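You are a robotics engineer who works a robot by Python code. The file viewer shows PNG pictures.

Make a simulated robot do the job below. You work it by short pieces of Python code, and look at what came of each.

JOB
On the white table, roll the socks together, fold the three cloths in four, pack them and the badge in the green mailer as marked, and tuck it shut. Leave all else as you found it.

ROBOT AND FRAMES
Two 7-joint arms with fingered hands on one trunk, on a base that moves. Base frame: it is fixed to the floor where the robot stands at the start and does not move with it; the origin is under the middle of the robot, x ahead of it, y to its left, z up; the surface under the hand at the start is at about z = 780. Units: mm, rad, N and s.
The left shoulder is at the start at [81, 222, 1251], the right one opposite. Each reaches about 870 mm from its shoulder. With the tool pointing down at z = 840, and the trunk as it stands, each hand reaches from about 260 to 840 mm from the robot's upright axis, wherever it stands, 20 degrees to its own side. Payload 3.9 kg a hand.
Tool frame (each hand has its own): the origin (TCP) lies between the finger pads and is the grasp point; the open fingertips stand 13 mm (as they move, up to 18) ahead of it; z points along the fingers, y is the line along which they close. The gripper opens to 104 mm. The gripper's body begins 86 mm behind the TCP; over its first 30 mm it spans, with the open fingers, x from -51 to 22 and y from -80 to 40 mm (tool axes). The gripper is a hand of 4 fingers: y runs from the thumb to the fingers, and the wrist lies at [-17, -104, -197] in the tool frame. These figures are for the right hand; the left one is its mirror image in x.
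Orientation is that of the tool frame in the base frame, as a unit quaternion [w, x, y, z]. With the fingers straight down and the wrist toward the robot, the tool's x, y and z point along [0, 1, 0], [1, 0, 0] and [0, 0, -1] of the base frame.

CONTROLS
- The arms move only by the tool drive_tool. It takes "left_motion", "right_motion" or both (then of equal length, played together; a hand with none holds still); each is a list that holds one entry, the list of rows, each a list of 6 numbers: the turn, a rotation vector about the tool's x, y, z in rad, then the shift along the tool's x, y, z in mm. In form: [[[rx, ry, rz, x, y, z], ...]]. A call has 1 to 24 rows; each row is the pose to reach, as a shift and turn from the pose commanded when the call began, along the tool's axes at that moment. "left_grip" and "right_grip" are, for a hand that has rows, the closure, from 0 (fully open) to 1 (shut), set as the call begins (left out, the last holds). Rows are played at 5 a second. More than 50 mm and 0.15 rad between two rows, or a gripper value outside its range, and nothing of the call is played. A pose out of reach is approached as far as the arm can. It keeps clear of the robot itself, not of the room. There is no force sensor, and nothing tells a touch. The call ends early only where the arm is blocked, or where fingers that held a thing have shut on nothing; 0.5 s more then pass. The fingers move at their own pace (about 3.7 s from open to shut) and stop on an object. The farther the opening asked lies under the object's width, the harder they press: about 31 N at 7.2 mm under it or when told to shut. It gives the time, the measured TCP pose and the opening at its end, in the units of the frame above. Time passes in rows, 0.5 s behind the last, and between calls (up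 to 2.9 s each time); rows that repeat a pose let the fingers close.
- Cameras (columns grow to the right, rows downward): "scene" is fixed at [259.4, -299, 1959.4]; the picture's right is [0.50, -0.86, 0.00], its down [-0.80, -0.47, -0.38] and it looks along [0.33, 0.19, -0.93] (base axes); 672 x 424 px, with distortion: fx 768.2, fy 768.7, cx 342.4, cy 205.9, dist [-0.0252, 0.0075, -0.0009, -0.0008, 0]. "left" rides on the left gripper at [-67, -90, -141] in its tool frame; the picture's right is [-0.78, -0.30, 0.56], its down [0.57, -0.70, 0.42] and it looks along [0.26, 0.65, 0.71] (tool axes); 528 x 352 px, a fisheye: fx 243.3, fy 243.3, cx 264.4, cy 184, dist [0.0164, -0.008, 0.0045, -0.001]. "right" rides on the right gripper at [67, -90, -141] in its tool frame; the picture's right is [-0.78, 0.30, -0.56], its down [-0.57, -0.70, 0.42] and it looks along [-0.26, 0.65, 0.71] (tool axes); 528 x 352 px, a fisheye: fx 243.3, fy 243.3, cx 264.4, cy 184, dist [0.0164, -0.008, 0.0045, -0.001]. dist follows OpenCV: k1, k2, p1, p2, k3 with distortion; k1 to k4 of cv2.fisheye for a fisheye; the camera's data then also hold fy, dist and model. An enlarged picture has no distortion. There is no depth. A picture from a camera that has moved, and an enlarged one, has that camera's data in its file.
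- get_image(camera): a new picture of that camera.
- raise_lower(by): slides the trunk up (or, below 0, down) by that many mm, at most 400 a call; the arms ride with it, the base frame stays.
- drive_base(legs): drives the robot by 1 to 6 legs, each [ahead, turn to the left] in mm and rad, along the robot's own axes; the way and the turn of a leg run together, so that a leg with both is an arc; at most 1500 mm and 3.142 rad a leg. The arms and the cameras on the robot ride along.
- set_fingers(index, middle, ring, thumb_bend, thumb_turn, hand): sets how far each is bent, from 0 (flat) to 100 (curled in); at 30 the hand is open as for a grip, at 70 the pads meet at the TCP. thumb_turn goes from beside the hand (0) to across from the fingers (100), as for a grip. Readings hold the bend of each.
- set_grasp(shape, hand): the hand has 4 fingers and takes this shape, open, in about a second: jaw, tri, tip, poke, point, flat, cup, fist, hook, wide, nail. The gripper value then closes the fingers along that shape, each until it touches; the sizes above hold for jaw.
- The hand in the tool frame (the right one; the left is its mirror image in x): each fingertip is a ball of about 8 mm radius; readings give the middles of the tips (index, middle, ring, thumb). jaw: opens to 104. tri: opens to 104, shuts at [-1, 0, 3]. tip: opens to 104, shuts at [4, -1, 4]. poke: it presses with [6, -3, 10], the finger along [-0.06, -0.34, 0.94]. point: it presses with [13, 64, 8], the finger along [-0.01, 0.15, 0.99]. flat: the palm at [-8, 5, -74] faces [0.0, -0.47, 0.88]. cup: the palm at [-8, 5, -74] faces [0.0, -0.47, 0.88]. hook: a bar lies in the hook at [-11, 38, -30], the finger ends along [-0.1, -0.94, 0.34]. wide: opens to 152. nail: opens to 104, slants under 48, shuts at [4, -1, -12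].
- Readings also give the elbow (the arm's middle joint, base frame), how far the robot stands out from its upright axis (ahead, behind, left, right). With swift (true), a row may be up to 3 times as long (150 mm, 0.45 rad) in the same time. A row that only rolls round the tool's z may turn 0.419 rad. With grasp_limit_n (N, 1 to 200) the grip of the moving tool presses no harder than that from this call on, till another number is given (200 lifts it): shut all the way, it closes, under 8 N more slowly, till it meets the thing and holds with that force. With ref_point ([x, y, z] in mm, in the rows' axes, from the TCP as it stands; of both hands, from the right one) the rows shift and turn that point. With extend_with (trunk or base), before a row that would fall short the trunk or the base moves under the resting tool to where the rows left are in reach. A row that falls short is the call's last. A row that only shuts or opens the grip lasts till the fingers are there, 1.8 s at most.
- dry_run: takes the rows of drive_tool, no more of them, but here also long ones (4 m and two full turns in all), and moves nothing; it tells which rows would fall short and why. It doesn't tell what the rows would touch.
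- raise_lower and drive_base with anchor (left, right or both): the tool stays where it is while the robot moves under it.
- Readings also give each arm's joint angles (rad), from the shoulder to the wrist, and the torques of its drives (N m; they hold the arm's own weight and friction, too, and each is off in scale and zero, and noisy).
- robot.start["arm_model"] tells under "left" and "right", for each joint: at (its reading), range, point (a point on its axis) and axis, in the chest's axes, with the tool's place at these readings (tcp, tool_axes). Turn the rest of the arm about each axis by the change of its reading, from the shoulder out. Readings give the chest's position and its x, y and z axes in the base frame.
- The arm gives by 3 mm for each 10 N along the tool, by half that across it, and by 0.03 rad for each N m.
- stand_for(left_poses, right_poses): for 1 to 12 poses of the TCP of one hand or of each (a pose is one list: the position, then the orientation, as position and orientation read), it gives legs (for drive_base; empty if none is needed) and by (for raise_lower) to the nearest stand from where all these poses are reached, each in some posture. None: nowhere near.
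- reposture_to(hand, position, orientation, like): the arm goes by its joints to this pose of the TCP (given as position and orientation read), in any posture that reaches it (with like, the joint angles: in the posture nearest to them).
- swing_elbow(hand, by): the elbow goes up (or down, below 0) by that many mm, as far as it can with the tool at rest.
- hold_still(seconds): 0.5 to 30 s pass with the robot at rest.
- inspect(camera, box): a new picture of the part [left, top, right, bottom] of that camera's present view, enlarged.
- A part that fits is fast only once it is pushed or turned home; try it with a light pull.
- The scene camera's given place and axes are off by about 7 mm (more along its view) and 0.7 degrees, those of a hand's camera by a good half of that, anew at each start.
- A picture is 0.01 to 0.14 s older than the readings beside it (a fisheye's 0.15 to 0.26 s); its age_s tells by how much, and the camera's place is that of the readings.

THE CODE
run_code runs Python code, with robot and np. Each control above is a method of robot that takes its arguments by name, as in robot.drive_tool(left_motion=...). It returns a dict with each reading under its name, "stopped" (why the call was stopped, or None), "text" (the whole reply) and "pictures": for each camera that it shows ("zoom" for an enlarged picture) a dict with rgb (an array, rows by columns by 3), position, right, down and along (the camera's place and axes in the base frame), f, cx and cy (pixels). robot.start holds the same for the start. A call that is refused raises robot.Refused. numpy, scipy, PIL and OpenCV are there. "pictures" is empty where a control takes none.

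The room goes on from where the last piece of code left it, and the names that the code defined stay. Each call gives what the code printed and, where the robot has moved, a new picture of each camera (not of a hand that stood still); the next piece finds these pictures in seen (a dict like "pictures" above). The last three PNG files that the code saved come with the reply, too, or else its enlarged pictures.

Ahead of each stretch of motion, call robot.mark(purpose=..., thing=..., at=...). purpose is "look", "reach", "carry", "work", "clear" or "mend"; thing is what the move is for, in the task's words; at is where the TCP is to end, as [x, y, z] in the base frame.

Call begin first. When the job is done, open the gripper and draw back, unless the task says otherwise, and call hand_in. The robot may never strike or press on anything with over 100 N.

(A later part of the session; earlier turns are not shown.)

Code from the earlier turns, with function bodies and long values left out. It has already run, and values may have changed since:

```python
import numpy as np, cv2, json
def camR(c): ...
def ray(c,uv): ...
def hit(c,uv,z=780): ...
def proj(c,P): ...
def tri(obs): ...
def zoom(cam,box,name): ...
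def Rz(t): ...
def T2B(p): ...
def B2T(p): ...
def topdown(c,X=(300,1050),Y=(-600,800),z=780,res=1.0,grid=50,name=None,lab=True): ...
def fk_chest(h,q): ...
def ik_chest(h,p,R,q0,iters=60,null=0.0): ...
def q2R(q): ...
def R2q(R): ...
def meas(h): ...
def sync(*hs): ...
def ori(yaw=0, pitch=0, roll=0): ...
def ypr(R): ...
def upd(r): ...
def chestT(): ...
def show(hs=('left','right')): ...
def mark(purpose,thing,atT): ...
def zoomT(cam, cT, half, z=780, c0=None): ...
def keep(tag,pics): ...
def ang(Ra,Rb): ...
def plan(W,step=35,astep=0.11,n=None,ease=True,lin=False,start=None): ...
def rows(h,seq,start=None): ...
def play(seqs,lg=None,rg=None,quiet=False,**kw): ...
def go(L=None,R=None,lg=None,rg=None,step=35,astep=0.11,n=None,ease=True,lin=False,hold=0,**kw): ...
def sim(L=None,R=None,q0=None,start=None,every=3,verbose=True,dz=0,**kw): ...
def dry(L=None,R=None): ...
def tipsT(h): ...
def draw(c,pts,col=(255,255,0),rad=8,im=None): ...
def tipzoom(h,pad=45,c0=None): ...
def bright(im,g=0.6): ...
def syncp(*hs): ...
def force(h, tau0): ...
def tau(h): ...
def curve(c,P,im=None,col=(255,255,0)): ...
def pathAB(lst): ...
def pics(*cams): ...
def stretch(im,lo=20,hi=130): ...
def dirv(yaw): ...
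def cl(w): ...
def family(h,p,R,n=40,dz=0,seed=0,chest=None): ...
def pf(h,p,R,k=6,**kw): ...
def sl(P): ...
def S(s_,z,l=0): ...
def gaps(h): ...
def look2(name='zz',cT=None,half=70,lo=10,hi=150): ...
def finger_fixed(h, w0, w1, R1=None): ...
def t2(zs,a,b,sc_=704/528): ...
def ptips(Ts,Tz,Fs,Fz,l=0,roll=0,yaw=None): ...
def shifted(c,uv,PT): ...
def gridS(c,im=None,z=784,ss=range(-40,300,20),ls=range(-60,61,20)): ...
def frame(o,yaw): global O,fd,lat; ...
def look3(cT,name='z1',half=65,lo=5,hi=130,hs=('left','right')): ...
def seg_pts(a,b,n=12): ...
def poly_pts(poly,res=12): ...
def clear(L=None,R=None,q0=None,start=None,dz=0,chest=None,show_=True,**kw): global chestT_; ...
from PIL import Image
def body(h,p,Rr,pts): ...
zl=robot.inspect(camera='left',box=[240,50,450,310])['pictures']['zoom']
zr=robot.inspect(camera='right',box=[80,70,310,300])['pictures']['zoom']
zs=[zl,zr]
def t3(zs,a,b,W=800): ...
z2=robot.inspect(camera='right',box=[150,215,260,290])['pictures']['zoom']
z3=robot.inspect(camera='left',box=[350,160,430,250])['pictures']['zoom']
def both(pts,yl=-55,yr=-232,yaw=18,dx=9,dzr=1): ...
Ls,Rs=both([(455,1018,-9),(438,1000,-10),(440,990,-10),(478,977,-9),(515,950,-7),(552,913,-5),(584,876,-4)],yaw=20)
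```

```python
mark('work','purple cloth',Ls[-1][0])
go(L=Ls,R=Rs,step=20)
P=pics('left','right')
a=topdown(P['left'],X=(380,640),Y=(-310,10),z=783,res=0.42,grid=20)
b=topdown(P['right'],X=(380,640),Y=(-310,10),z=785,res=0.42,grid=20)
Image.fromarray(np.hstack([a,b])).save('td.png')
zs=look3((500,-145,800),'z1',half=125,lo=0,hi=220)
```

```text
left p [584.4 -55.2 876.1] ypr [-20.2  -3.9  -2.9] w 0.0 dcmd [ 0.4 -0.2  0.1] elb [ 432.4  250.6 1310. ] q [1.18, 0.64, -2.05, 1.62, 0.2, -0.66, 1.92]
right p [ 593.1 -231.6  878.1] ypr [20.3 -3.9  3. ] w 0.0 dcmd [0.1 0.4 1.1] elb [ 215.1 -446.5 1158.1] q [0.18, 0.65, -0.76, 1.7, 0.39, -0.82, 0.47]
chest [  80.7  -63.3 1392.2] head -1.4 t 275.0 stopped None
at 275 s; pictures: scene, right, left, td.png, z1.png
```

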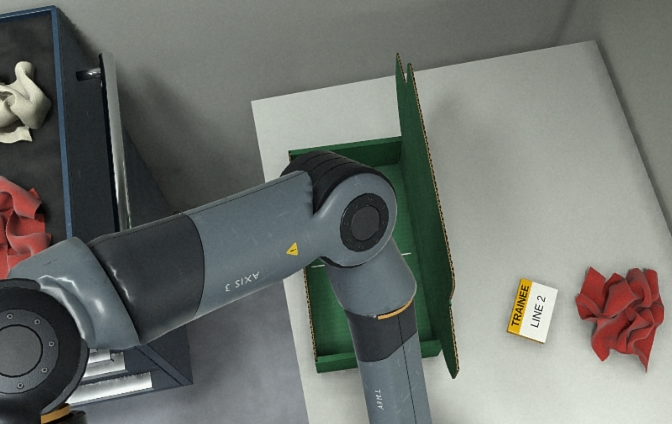

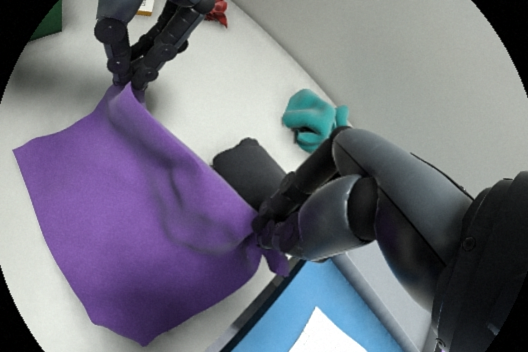

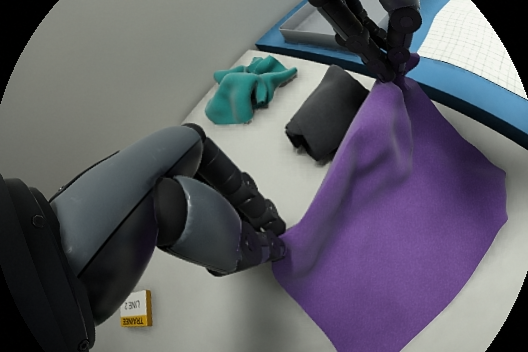

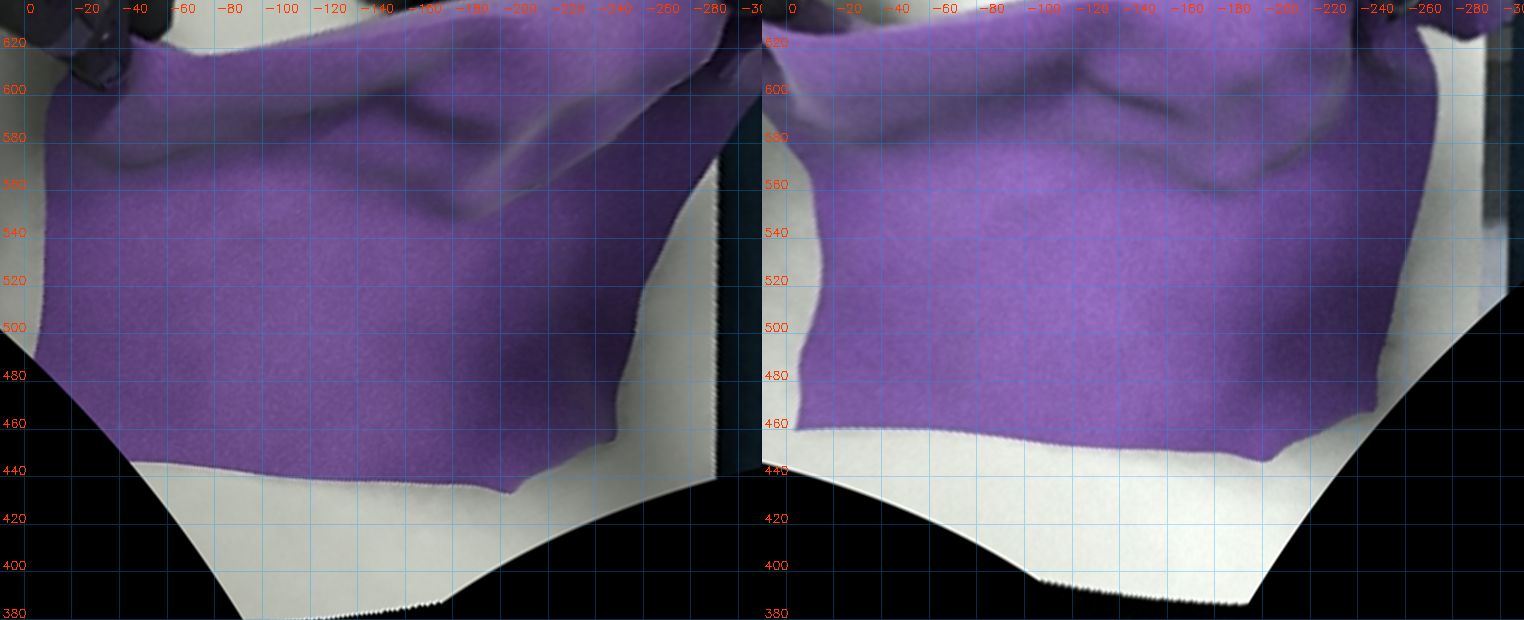

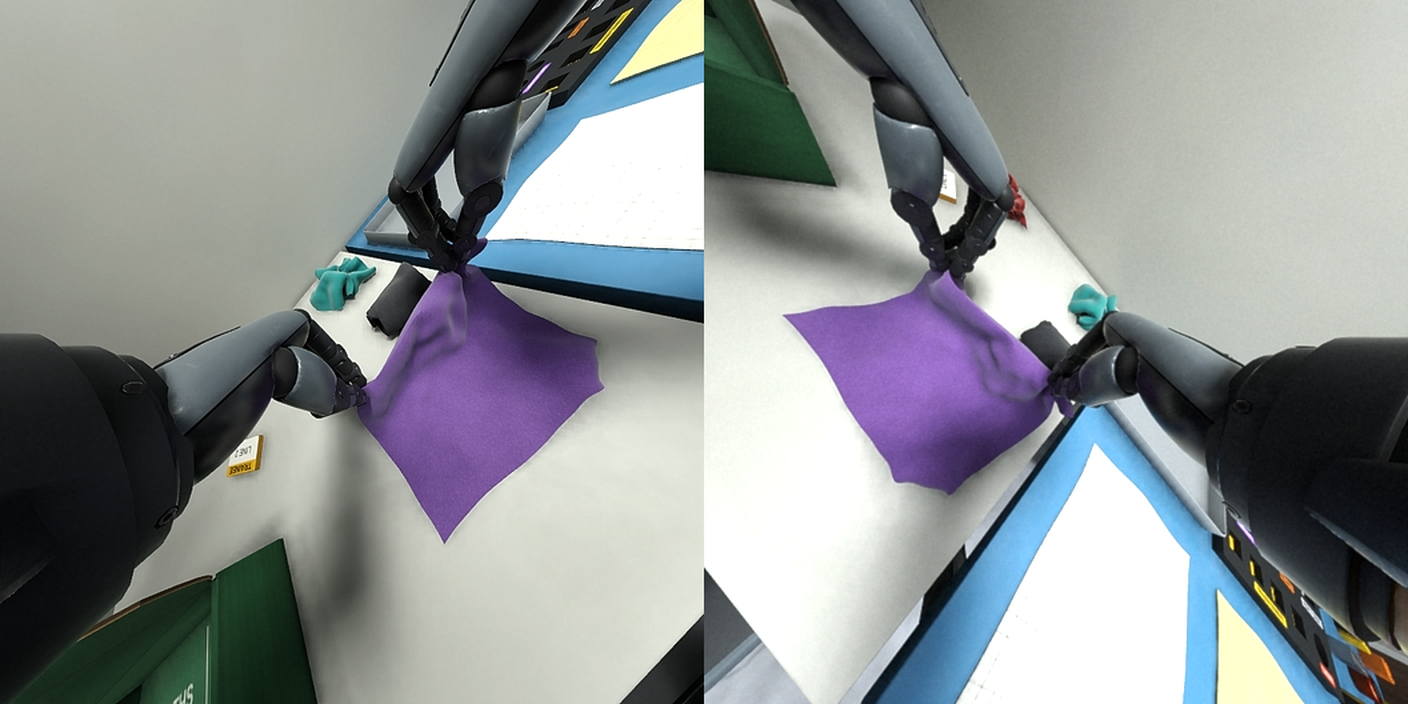

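```python
zl=zoomT('left',(455,-225),45,z=783,c0=P['left']); zr=zoomT('right',(465,-225),45,z=785,c0=P['right'])
Image.fromarray(np.hstack([bright(zl['rgb'],0.8),bright(zr['rgb'],0.8)])).resize((1600,800),Image.LANCZOS).save('z1.png')
```

```text
at 275 s; pictures: z1.png
```

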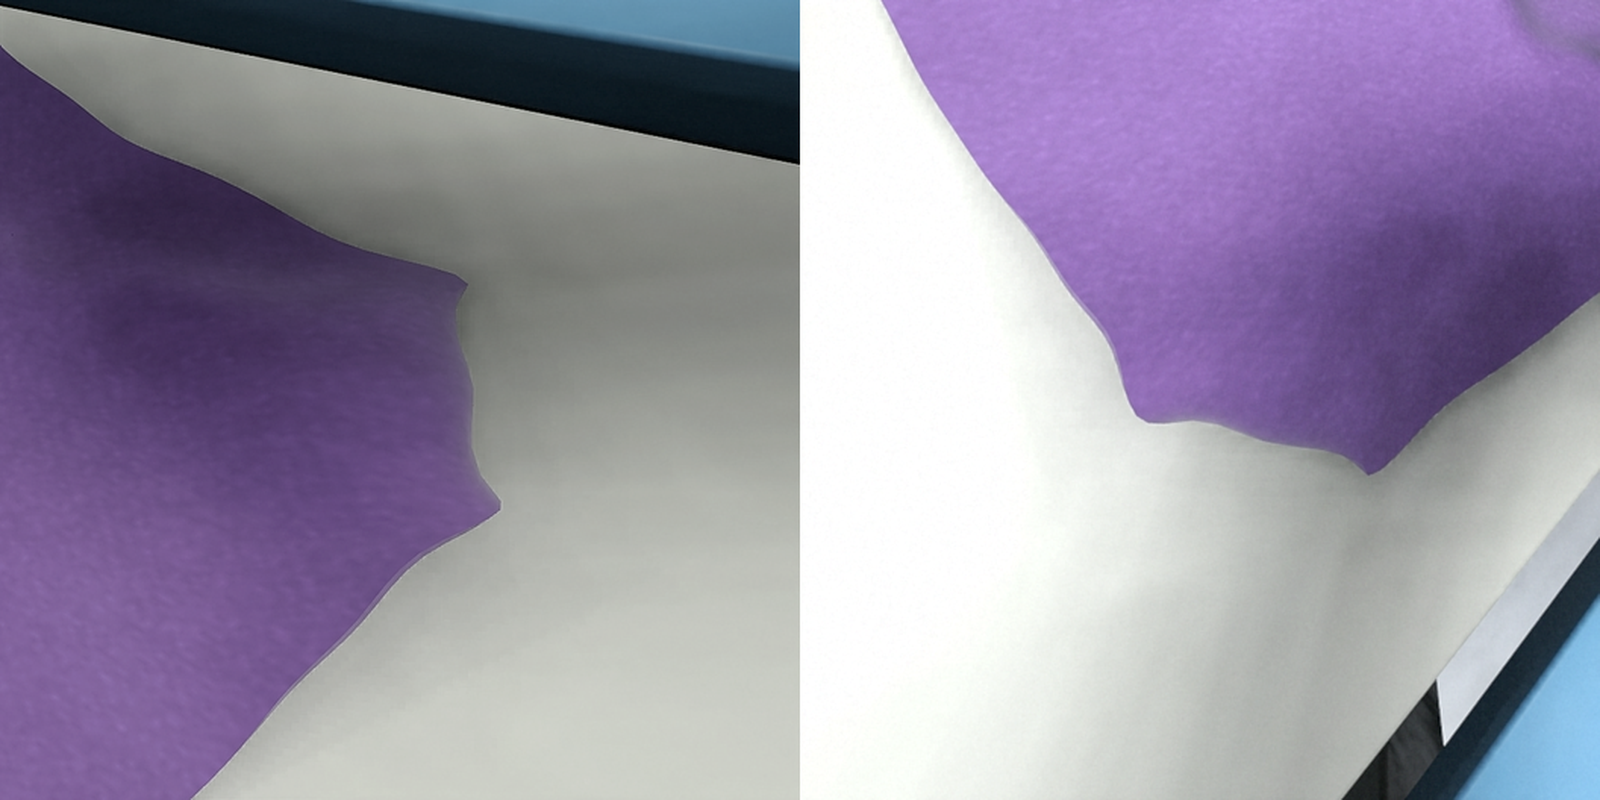

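```python
Ls,Rs=both([(548,866,0),(508,838,4),(481,806,6)],yl=-50,yr=-227,yaw=20,dx=0)
Rs=[(np.array(p)+[d,0,0],R_) for (p,R_),d in zip(Rs,(7,3,0))]
clear(L=Ls,R=Rs,step=20)
mark('work','purple cloth',Ls[-1][0])
go(L=Ls,R=Rs,step=18)
P=pics('left','right')
a=topdown(P['left'],X=(400,660),Y=(-300,20),z=786,res=0.42,grid=20)
b=topdown(P['right'],X=(400,660),Y=(-300,20),z=788,res=0.42,grid=20)
Image.fromarray(np.hstack([a,b])).save('td.png')
zs=look3((490,-135,795),'z1',half=110,lo=0,hi=220)
```

```text
left n 8 ikerr 0.2 margin 0.52 (3, 7) {'lid': (70, 'fore1', 0), 'walls': (160, 'wrist', 7), 'cab': (291, 'elbow', 7)} q [0.83, 0.61, -2.05, 1.57, -0.4, -0.87, 2.21] elb [ 373.5  270.9 1224.9]
right n 8 ikerr 0.0 margin 0.73 (4, 3) {'lid': (309, 'cam', 0), 'walls': (384, 'cam', 7), 'cab': (586, 'cam', 7)} q [-0.26, 0.55, -0.7, 1.69, -0.09, -0.42, 0.56] elb [  86.5 -420.4 1140. ]
arms (62, 'cam', 'cam', 0)
left p [481.  -49.9 805.7] ypr [-20.    6.   -2.7] w 0.0 dcmd [-0.   0.1 -0.3] elb [ 374.5  270.9 1224.1] q [0.83, 0.61, -2.05, 1.58, -0.4, -0.88, 2.21]
right p [ 481.2 -226.6  807.2] ypr [20.2  6.1  3. ] w 0.0 dcmd [0.2 0.4 0.2] elb [  85.3 -419.7 1139. ] q [-0.26, 0.55, -0.69, 1.69, -0.08, -0.42, 0.55]
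chest [  81.1  -63.6 1391.7] head -1.4 t 277.3 stopped None
at 277 s; pictures: scene, right, left, td.png, z1.png
```

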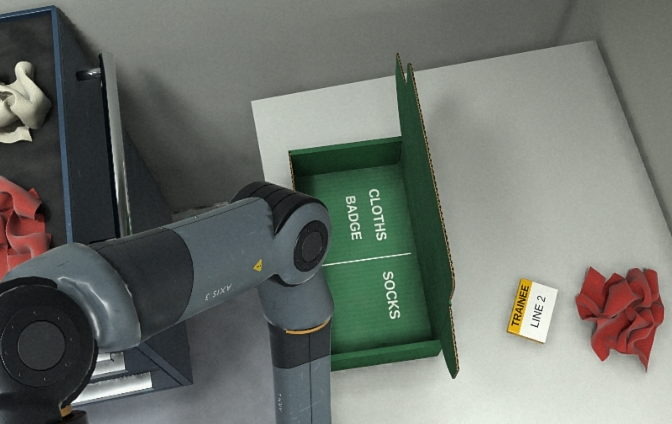

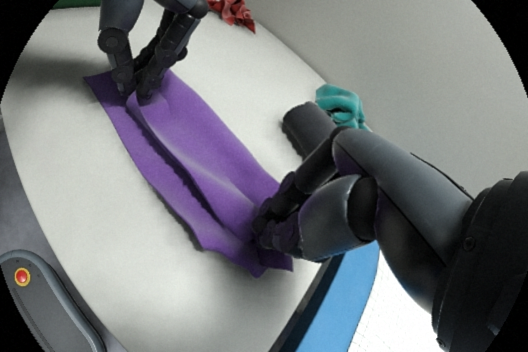

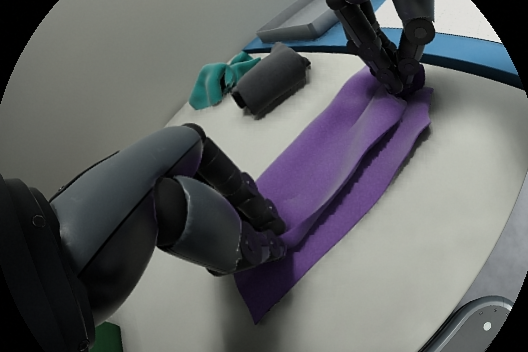

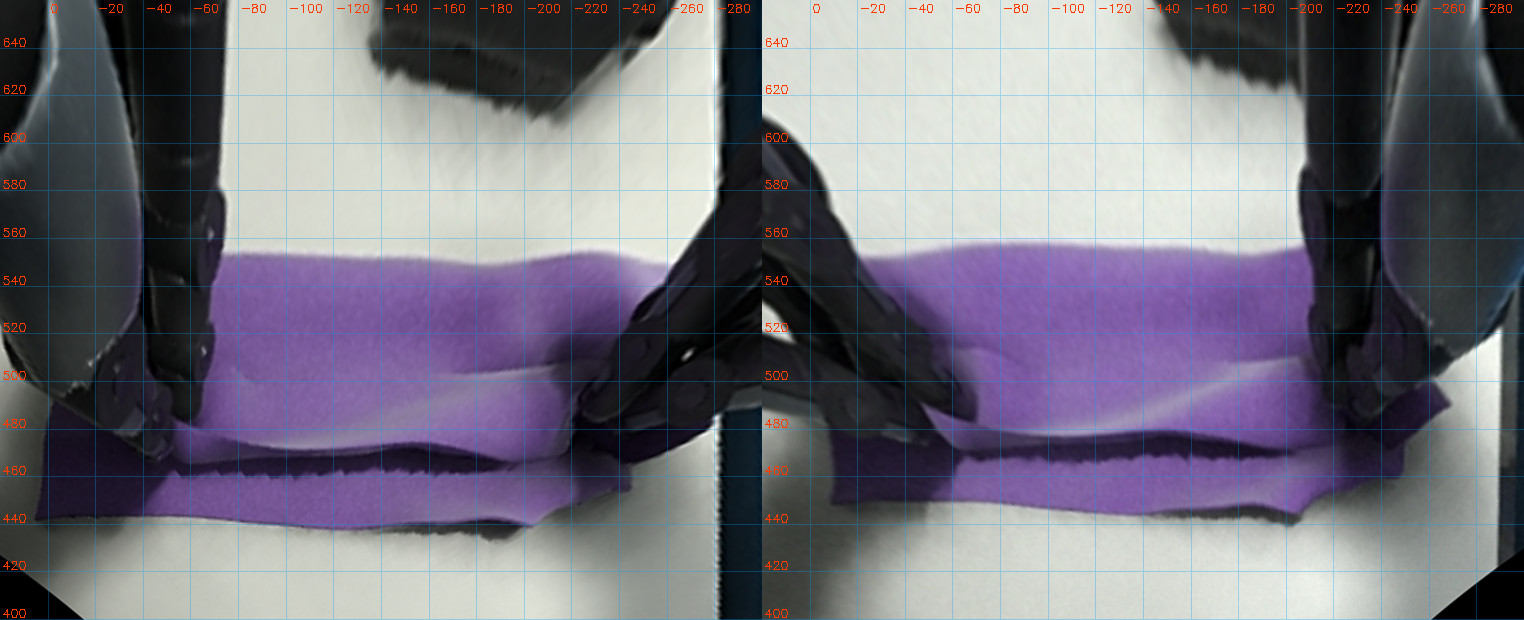

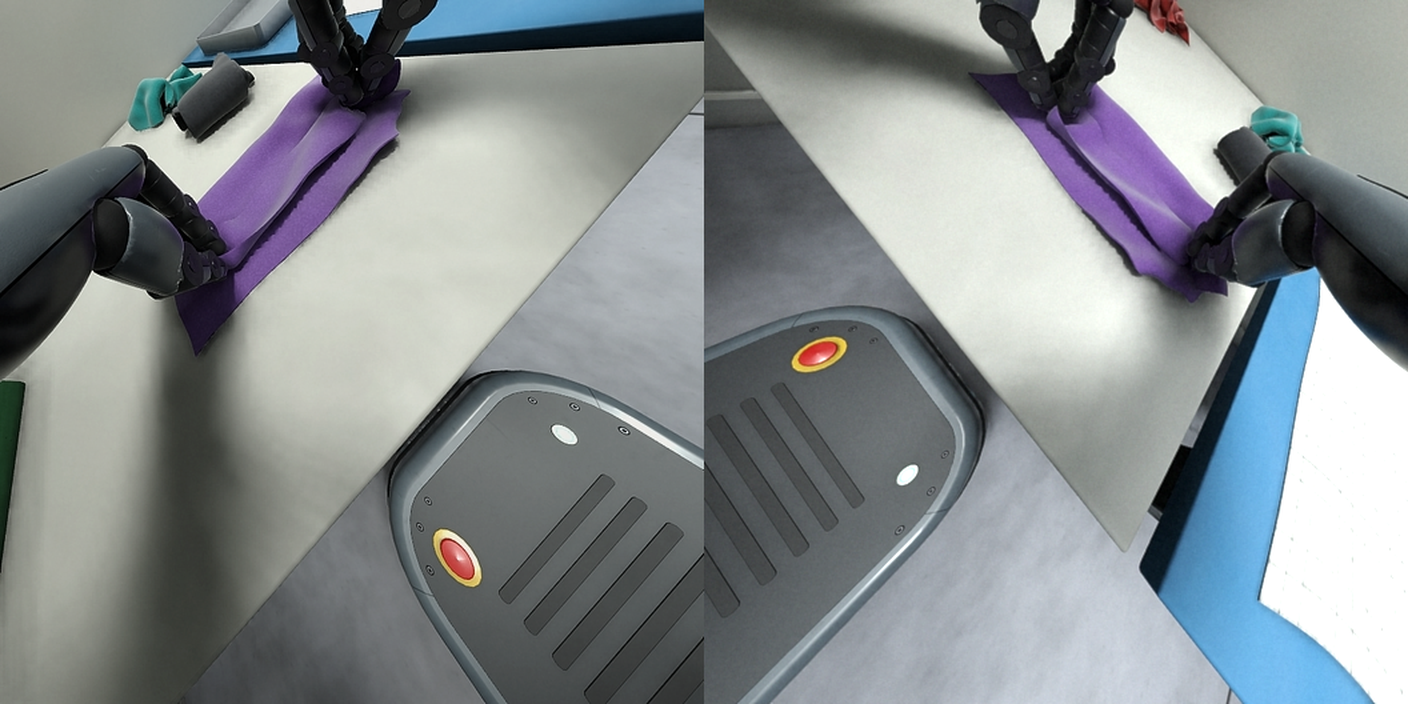

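```python
z1=zoomT('left',(480,-190),45,z=797,c0=P['left']); z2=zoomT('right',(490,-70),45,z=797,c0=P['right'])
Image.fromarray(np.hstack([bright(z1['rgb'],0.6),bright(z2['rgb'],0.6)])).resize((1600,800),Image.LANCZOS).save('z1.png')
z1=zoomT('left',(480,-60),45,z=797,c0=P['left']); z2=zoomT('right',(480,-220),45,z=797,c0=P['right'])
Image.fromarray(np.hstack([bright(z1['rgb'],0.6),bright(z2['rgb'],0.6)])).resize((1600,800),Image.LANCZOS).save('z2.png')
```

```text
at 277 s; pictures: z1.png, z2.png
```

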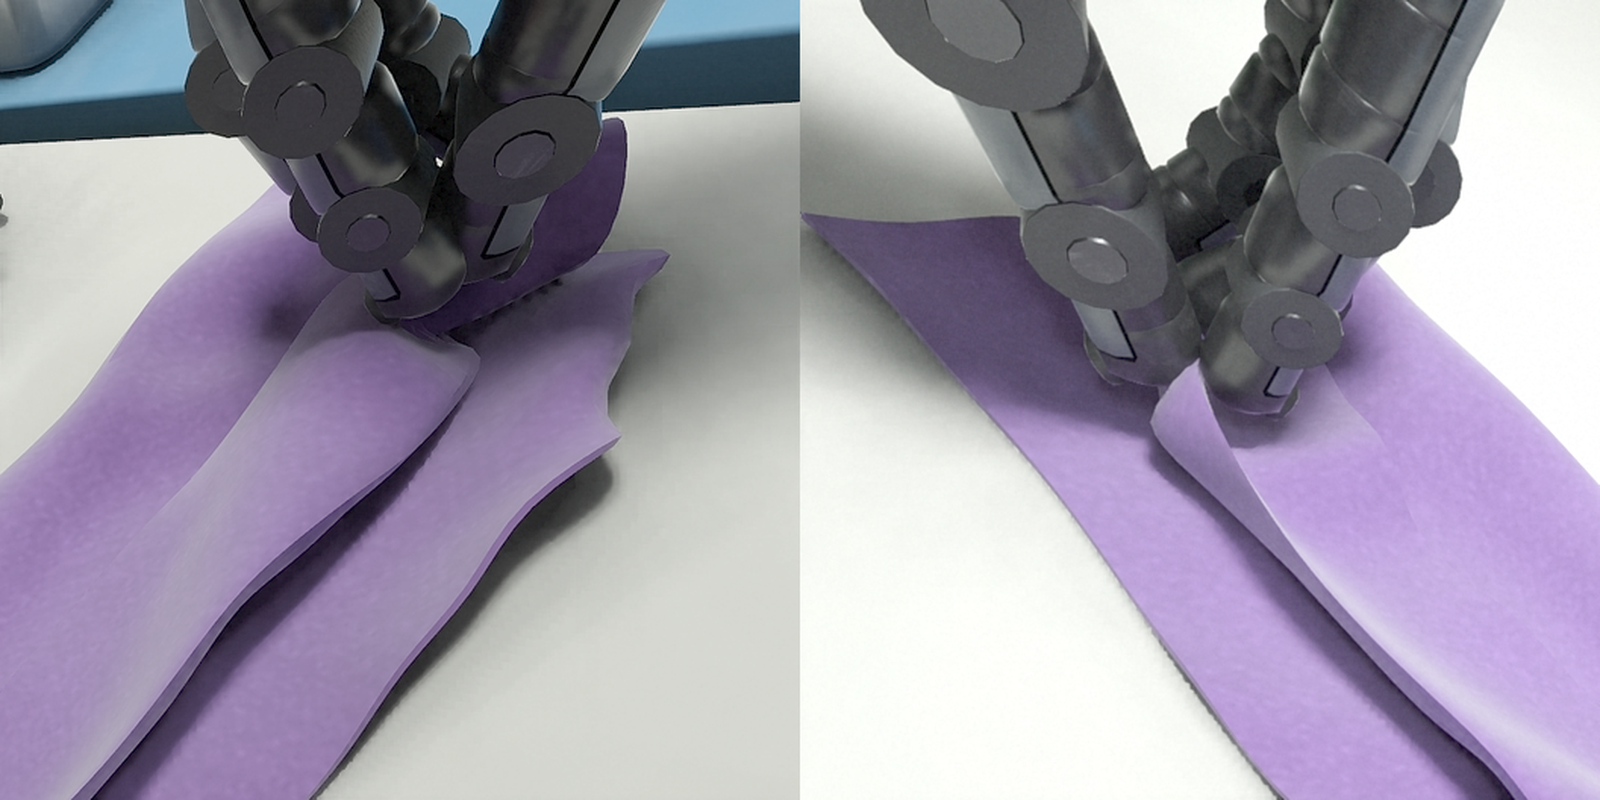

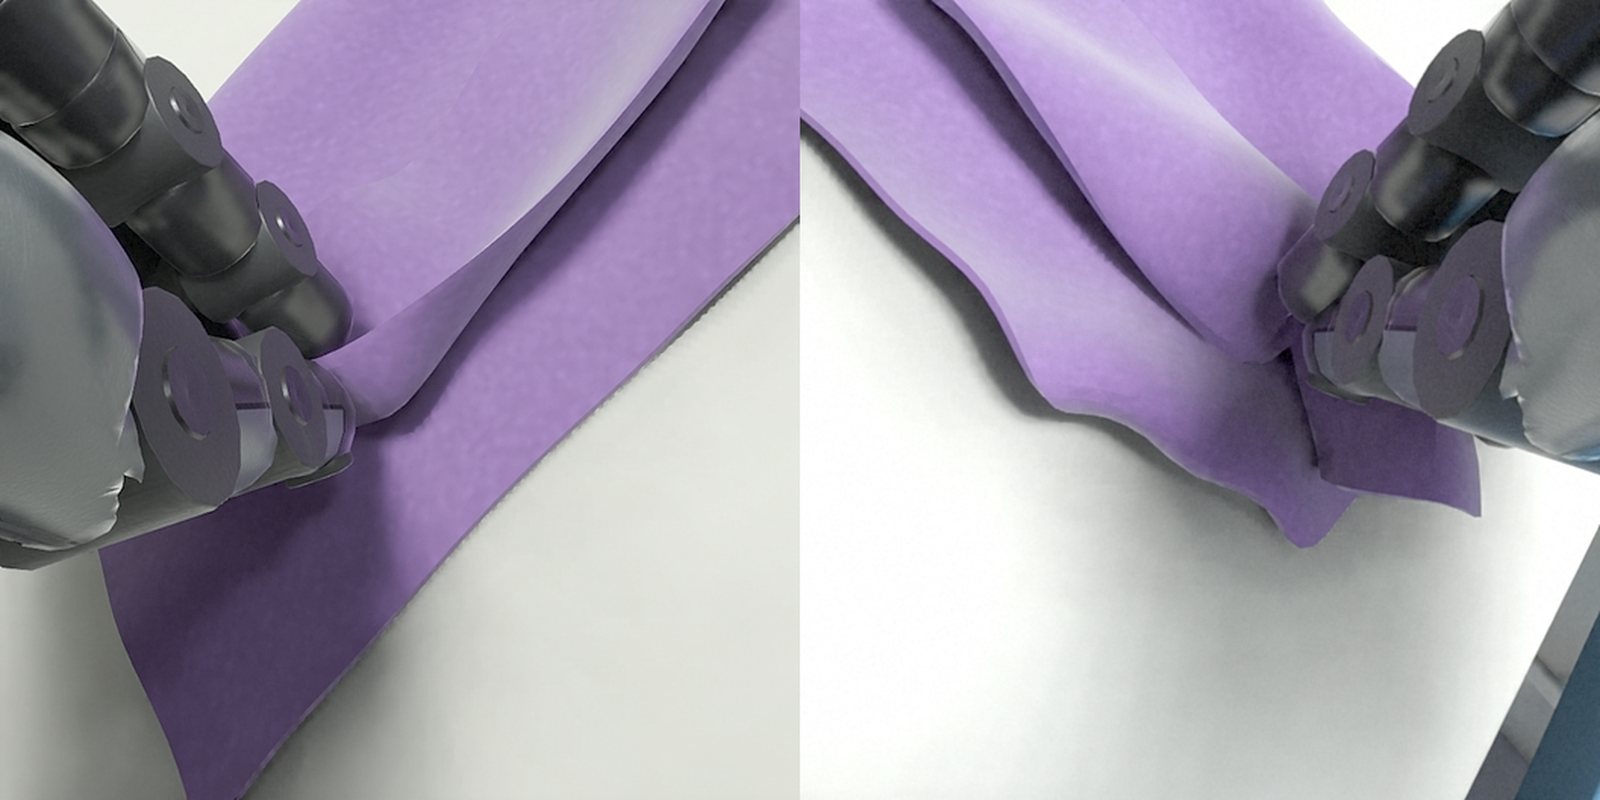

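```python
Ls,Rs=both([(470,800,4)],yl=-48,yr=-225,yaw=20,dx=0)
mark('work','purple cloth',Ls[-1][0])
go(L=Ls,R=Rs,step=8,quiet=True)
mark('clear','purple cloth',(470,-48,870))
go(L=Ls,R=Rs,n=1,hold=2,lg=cl(40),rg=cl(40),quiet=True)
L2,R2=both([(468,825,3),(462,885,0)],yl=-45,yr=-228,yaw=20,dx=0)
go(L=L2,R=R2,step=25)
P=pics('left','right')
a=topdown(P['left'],X=(400,620),Y=(-300,20),z=787,res=0.42,grid=20)
b=topdown(P['right'],X=(400,620),Y=(-300,20),z=789,res=0.42,grid=20)
Image.fromarray(np.hstack([a,b])).save('td.png')
zs=look3((490,-135,795),'z1',half=110,lo=0,hi=220)
```

```text
left p [461.5 -44.6 885.8] ypr [-19.9   0.3  -3. ] w 40.1 dcmd [-0.5  0.4  0.8] elb [ 392.9  301.1 1278. ] q [0.98, 0.77, -2.05, 1.96, -0.16, -0.98, 2.03]
right p [ 461.3 -227.5  886.7] ypr [20.   0.   2.9] w 39.4 dcmd [-0.7  0.5  0.7] elb [  85.2 -465.2 1169. ] q [-0.27, 0.74, -0.71, 2.05, 0.04, -0.74, 0.58]
chest [  81.   -63.5 1391.6] head -1.4 t 281.3 stopped None
at 281 s; pictures: scene, right, left, td.png, z1.png
```

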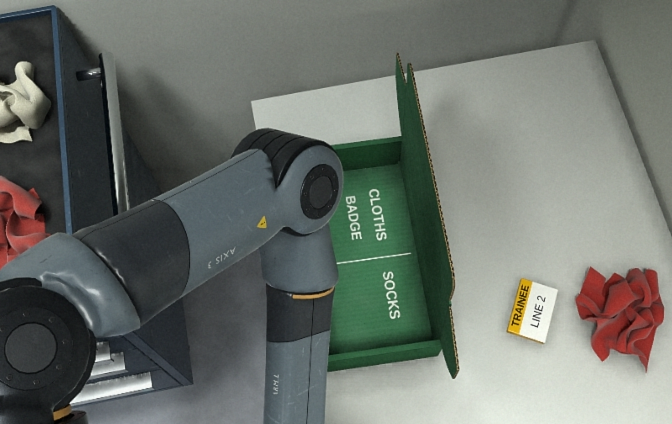

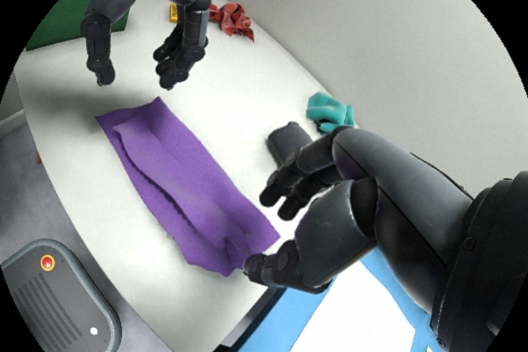

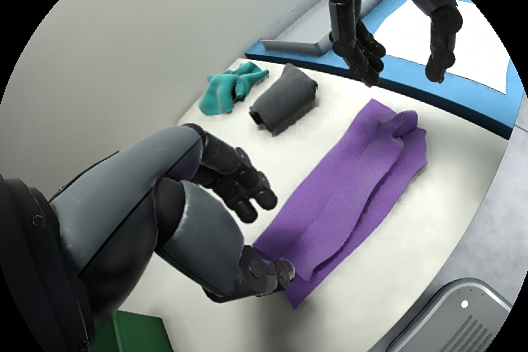

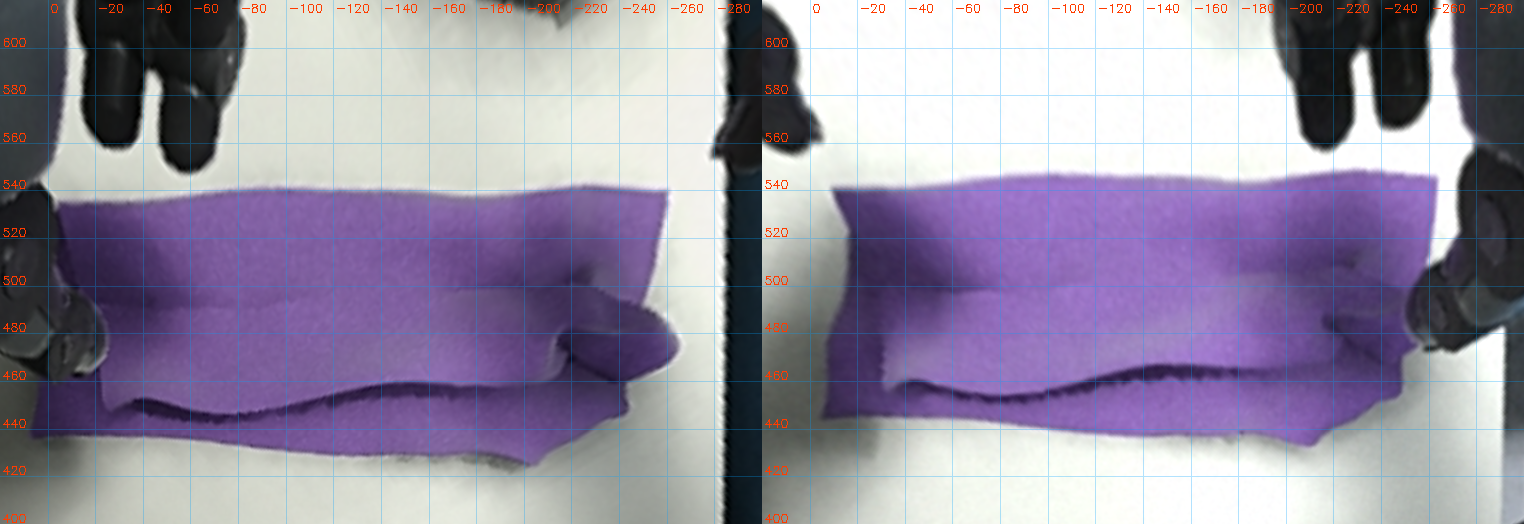

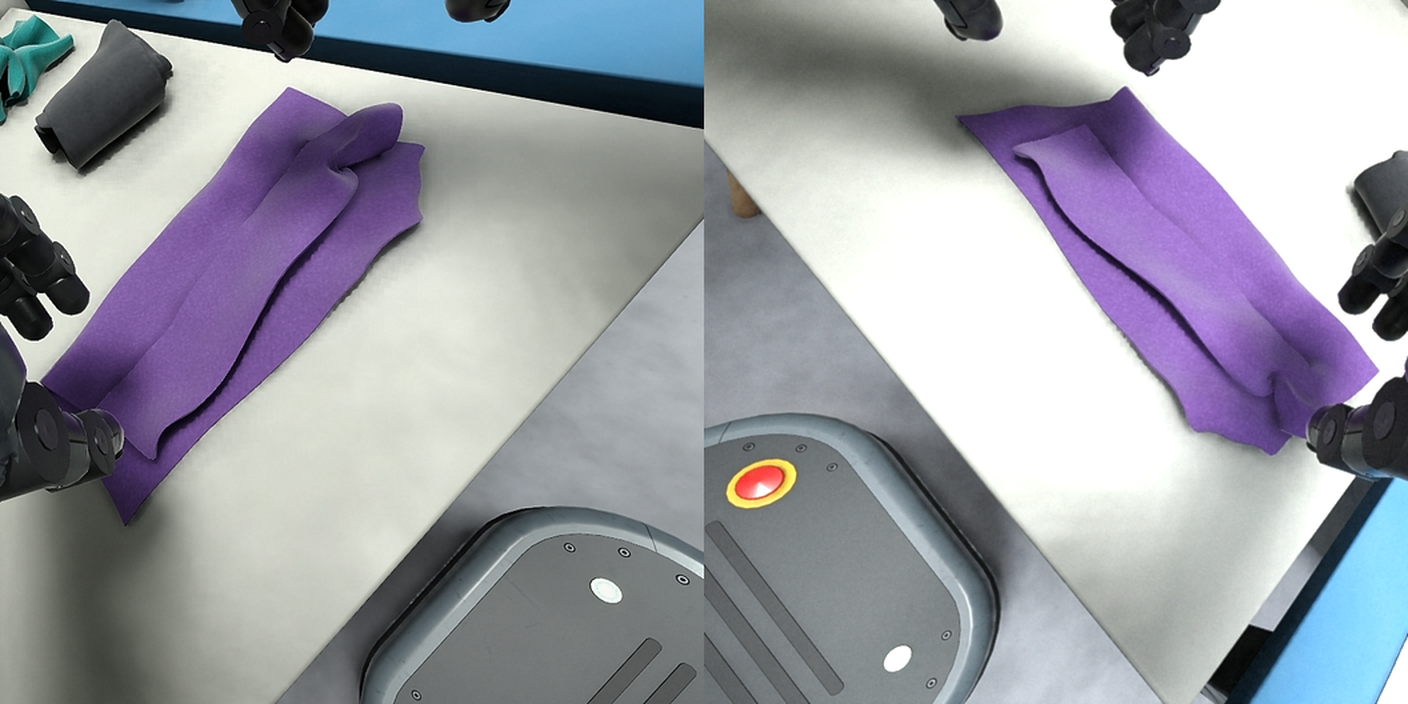

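```python
z1=zoomT('left',(480,-230),40,z=797,c0=P['left']); z2=zoomT('right',(485,-230),40,z=797,c0=P['right'])
Image.fromarray(np.hstack([bright(z1['rgb'],0.7),bright(z2['rgb'],0.7)])).resize((1600,800),Image.LANCZOS).save('z1.png'); zsC=[z1,z2]
z1=zoomT('left',(478,-35),45,z=792,c0=P['left']); z2=zoomT('right',(485,-35),45,z=792,c0=P['right'])
Image.fromarray(np.hstack([stretch(z1['rgb'],10,170),stretch(z2['rgb'],10,190)])).resize((1600,800),Image.LANCZOS).save('z2.png'); zsD=[z1,z2]
```

```text
at 281 s; pictures: z1.png, z2.png
```

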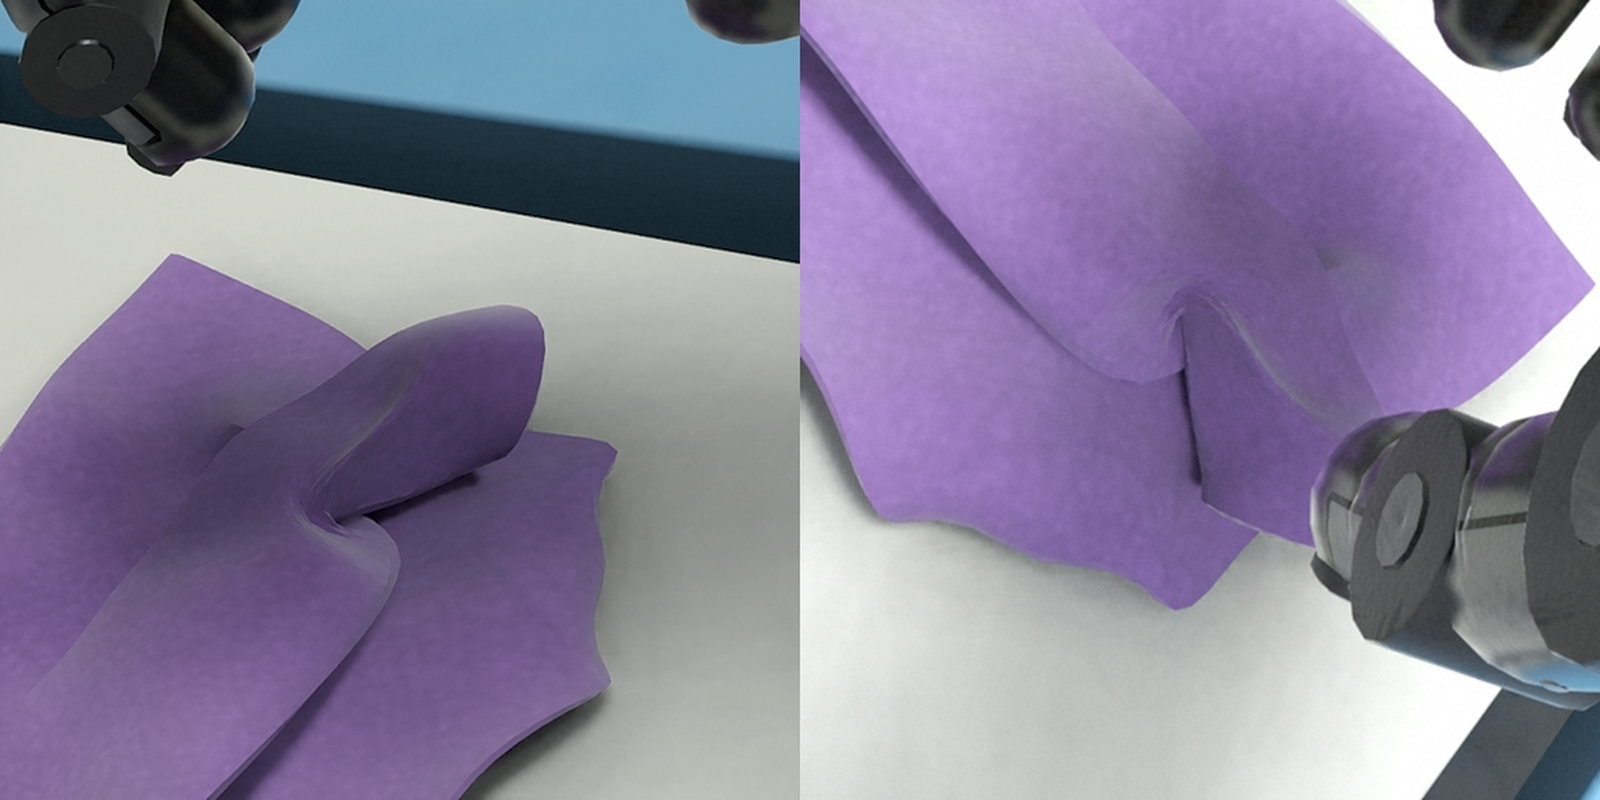

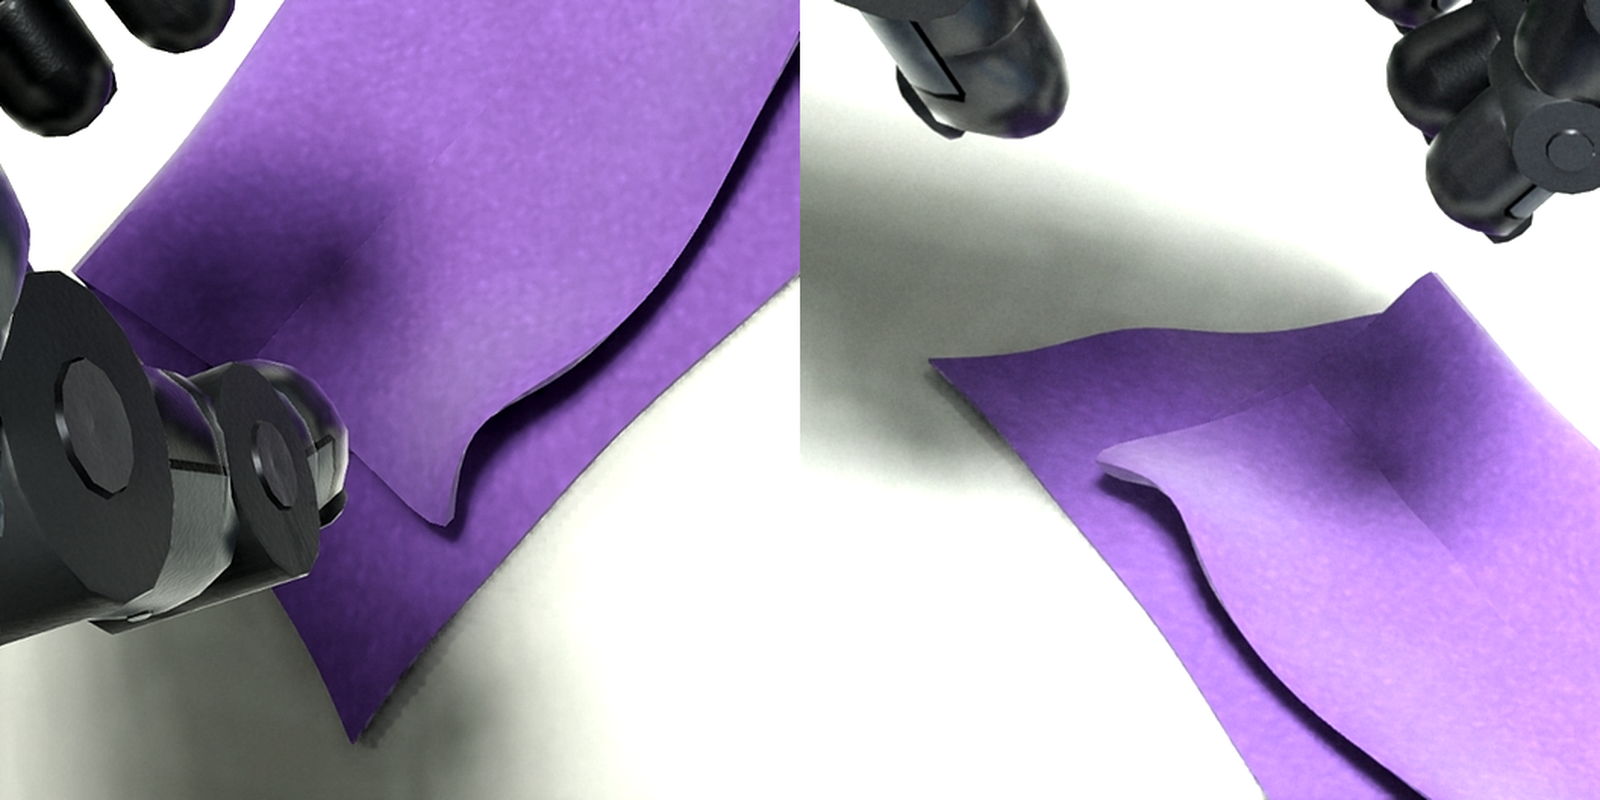

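```python
print('D',t3(zsD,(243,367),(1313,385)),'crease L',t3(zsD,(445,525),(1098,463)),'A',t3(zsD,(355,743),(930,360)),'foldL',t3(zsD,(77,272),(1433,273)))
print('C-ish',t3(zsC,(505,458),(1203,498)),t3(zsC,(232,425),(1326,266)),t3(zsC,(172,254),(1593,285)),t3(zsC,(608,683),(880,517)))
for uv in [(243,367),(330,272),(435,160),(500,90)]: print(B2T(hit(zsD[0],np.array(uv)/(800/528),788)))
for yw in (75,90):
    q=clear(L=[((480,-50,840),ori(-yw,0,5)),((486,-52,797),None)],R=[((490,-225,840),ori(yw,0,-5)),((495,-225,799),None)])
    st={'left':(np.array((486,-52,797.)),ori(-yw,0,5)),'right':(np.array((495,-225,799.)),ori(yw,0,-5))}
    q=clear(L=[((480,-40,950),None),((450,-40,1060),None),((590,-40,1040),None),((440,-40,800),None)],R=[((480,-230,950),None),((450,-230,1060),None),((590,-230,1040),None),((440,-230,800),None)],start=st,q0=q)
```

```text
D (array([510.6, -11.5, 761.6]), [4.1, 4.1]) crease L (array([457.1, -22.6, 771.3]), [4.8, 4.8]) A (array([448.9,  16. , 761.1]), [5.3, 5.3]) foldL (array([547.2,  -0.4, 774.6]), [3.9, 3.9])
C-ish (array([ 465.2, -240.7,  782. ]), [4.6, 4.6]) (array([ 506.6, -229.5,  784.8]), [3.2, 3.2]) (array([ 546.9, -265.8,  781.9]), [3.8, 3.8]) (array([ 431.5, -211.2,  776. ]), [4.7, 4.7])
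[491.  -17.4 788. ]
[490.3 -40.7 788. ]
[489.1 -68.3 788. ]
[488.4 -85.4 788. ]
left n 12 ikerr 0.2 margin 0.42 (3, 6) {'lid': (62, 'fore1', 10), 'walls': (144, 'wrist', 11), 'cab': (321, 'elbow', 11)} q [0.88, 0.65, -1.95, 1.37, -0.68, -0.08, 1.66] elb [ 384.1  276.5 1241.4]
right n 12 ikerr 0.0 margin 0.47 (4, 0) {'lid': (318, 'fing', 7), 'walls': (373, 'fing', 11), 'cab': (587, 'cam', 0)} q [0.55, 0.96, -1.47, 1.68, 1.11, -0.25, -0.52] elb [ 281.7 -499.2 1240.2]
arms (70, 'fing', 'fing', 11)
left n 26 ikerr 0.3 margin 0.1 (3, 9) {'lid': (54, 'fore1', 22), 'walls': (136, 'wrist', 25), 'cab': (293, 'elbow', 25)} q [0.83, 0.73, -1.97, 1.54, -0.59, -0.2, 1.5] elb [ 369.   300.  1241.5]
right n 26 ikerr 0.3 margin 0.03 (4, 8) {'lid': (309, 'fing', 20), 'walls': (373, 'fing', 0), 'cab': (630, 'fing', 25)} q [-0.14, 0.68, -0.66, 1.79, 0.95, -0.75, -0.99] elb [ 123.9 -455.5 1155.1]
arms (73, 'fing', 'fing', 0)
left n 14 ikerr 0.2 margin 0.42 (3, 5) {'lid': (44, 'fore2', 13), 'walls': (142, 'wrist', 13), 'cab': (319, 'elbow', 13)} q [0.83, 0.65, -1.84, 1.28, -0.72, 0.18, 1.43] elb [ 377.7  275.9 1232.6]
right n 14 ikerr 0.1 margin 0.47 (4, 0) {'lid': (317, 'fing', 11), 'walls': (375, 'fing', 12), 'cab': (587, 'cam', 0)} q [0.68, 0.93, -1.51, 1.61, 1.7, -0.39, -1.21] elb [ 313.5 -487.8 1254.3]
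arms (75, 'fing', 'fing', 13)
left n 26 ikerr 0.3 margin 0.23 (3, 9) {'lid': (40, 'fore1', 22), 'walls': (134, 'wrist', 25), 'cab': (302, 'elbow', 25)} q [0.84, 0.72, -1.93, 1.46, -0.67, 0.04, 1.37] elb [ 372.2  296.5 1242.5]
right n 26 ikerr 0.3 margin 0.05 (4, 9) {'lid': (311, 'fing', 19), 'walls': (376, 'fing', 0), 'cab': (628, 'fing', 25)} q [0.68, 1.03, -1.66, 1.78, 1.47, -0.24, -0.99] elb [ 299.5 -508.  1270.6]
arms (78, 'fing', 'fing', 0)
at 281 s; pictures: none, as the robot has not moved
```

```python
def tipsTool(h,w):
    s=1 if h=='left' else -1
    return np.array([[-8.9*s,w/2+7.6,3.3],[11.5*s,w/2+8,4.2],[32*s,w/2+7,0.3],[0,-w/2-8.4,3.2]])
def pinchpose(h,th,yaw,w,z,roll,dzf=0.5):
    # thumb tip centre at (th,z); index dzf higher
    t=tipsTool(h,w); best=None
    for pt in np.arange(-12,12,0.05):
        Rr=ori(yaw,pt,roll); P_=t@Rr.T; e=abs(P_[:3,2].min()-P_[3,2]-dzf)
        if best is None or e<best[0]: best=(e,Rr,P_)
    e,Rr,P_=best; p=np.array([th[0],th[1],z])-P_[3]
    return p,Rr
pL,RL=pinchpose('left',(484.5,-25),-90,27,792.5,13)
print(pL,ypr(RL),tipsTool('left',27)@RL.T+pL)
Ls=[(pL+[-4,0,55],ori(-65,0,8)),(pL+[0,0,24],RL)]
clear(L=Ls)
mark('mend','purple cloth',pL)
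go(L=Ls,lg=cl(27.5),step=25,astep=0.13)
P=pics('left','right')
zl=zoomT('left',(480,-45),55,z=788,c0=P['left'])
a=topdown(zl,X=(420,550),Y=(-110,20),z=788,res=0.18,grid=10)
Image.fromarray(stretch(a,0,170)).save('td.png'); print(tipsT('left'))
```

```text
[483.8 -46.7 796.9] [-90.    3.5  13. ] [[475.9 -68.  793. ]
 [495.9 -68.2 796.7]
 [515.  -66.7 805.1]
 [484.5 -25.  792.5]]
left n 13 ikerr 0.2 margin 0.38 (3, 7) {'lid': (57, 'wrist', 12), 'walls': (137, 'cam', 12), 'cab': (285, 'elbow', 12)} q [0.7, 0.76, -1.66, 1.42, -1.04, 0.11, 1.51] elb [ 346.2  311.7 1226. ]
arms (77, 'cam', 'cam', 0)
left p [484.6 -46.  821.2] ypr [-90.2   3.   13.1] w 24.6 dcmd [0.8 0.7 0.3] elb [ 350.9  310.6 1229.9] q [0.72, 0.76, -1.69, 1.42, -1.0, 0.09, 1.49]
chest [  81.3  -63.3 1392.1] head -1.4 t 284.0 stopped None
[[477.1 -66.8 816.2]
 [496.6 -66.9 820.8]
 [514.5 -66.4 830. ]
 [485.3 -23.8 817.6]]
at 284 s; pictures: scene, left, td.png
```

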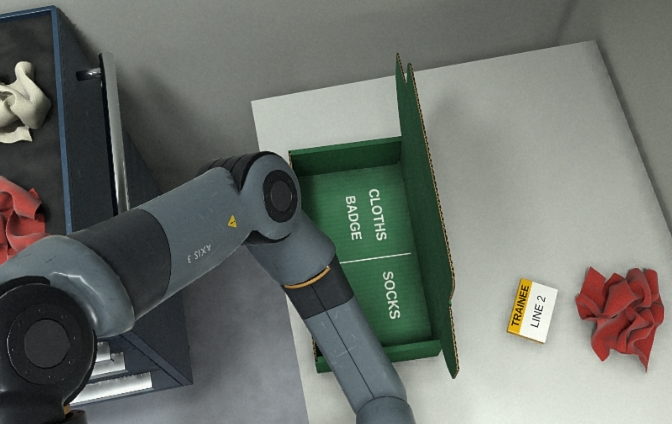

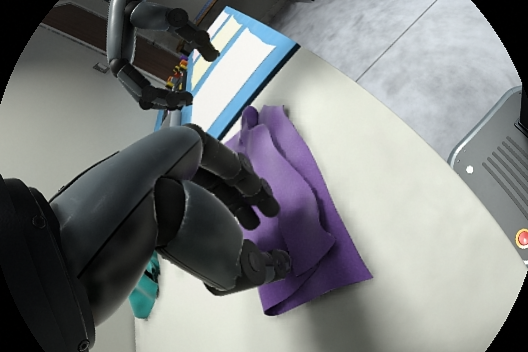

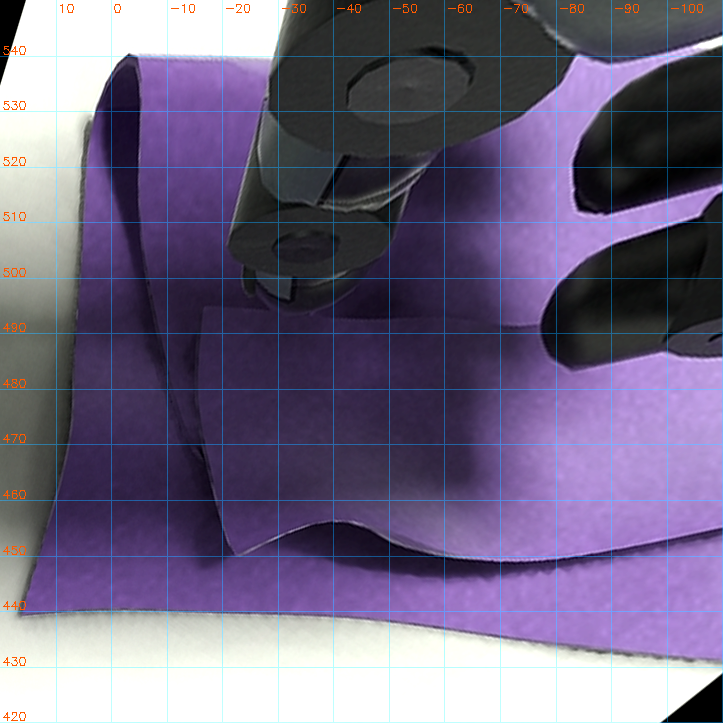

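```python
pL,RL=pinchpose('left',(487,-23.5),-90,27,792.0,13,dzf=1.2)
go(L=[(pL+[0,0,8],RL),(pL,RL)],step=11,ease=False,hold=1)
print(tipsT('left'))
go(L=[(pL,RL)],n=1,hold=4,lg=1.0,grasp_limit_n=10)
print(gaps('left'))
go(L=[(pL+[0,0,10],RL),(pL+[-8,0,38],ori(-90,2,8))],step=18)
print(gaps('left'))
zs=look3((480,-50,805),'z1',half=60,lo=0,hi=200)
```

```text
left p [486.5 -44.9 797. ] ypr [-90.1   4.1  13.2] w 24.8 dcmd [0.2 0.2 0.2] elb [ 321.2  304.7 1198. ] q [0.57, 0.7, -1.54, 1.31, -0.98, 0.17, 1.32]
chest [  81.2  -63.5 1392.1] head -1.4 t 284.9 stopped None
[[479.1 -65.8 792.3]
 [498.5 -65.7 797. ]
 [516.5 -65.  806.2]
 [487.2 -22.8 793. ]]
left p [486.3 -44.9 796.9] ypr [-90.2   4.1  13.3] w 0.0 dcmd [0.1 0.2 0.1] elb [ 322.8  304.5 1199. ] q [0.57, 0.7, -1.54, 1.31, -0.98, 0.17, 1.32]
chest [  81.2  -63.4 1392.1] head -1.4 t 287.4 stopped None
[-5.5 -3.9 12. ]
left p [478.2 -44.7 834.8] ypr [-89.9   2.1   8.1] w 0.0 dcmd [-0.1  0.4  0. ] elb [ 369.1  309.  1251. ] q [0.82, 0.78, -1.77, 1.46, -0.99, 0.15, 1.62]
chest [  81.1  -63.3 1392.6] head -1.4 t 288.8 stopped None
[-1.9 -1.2 13.8]
at 290 s; pictures: scene, left, z1.png
```

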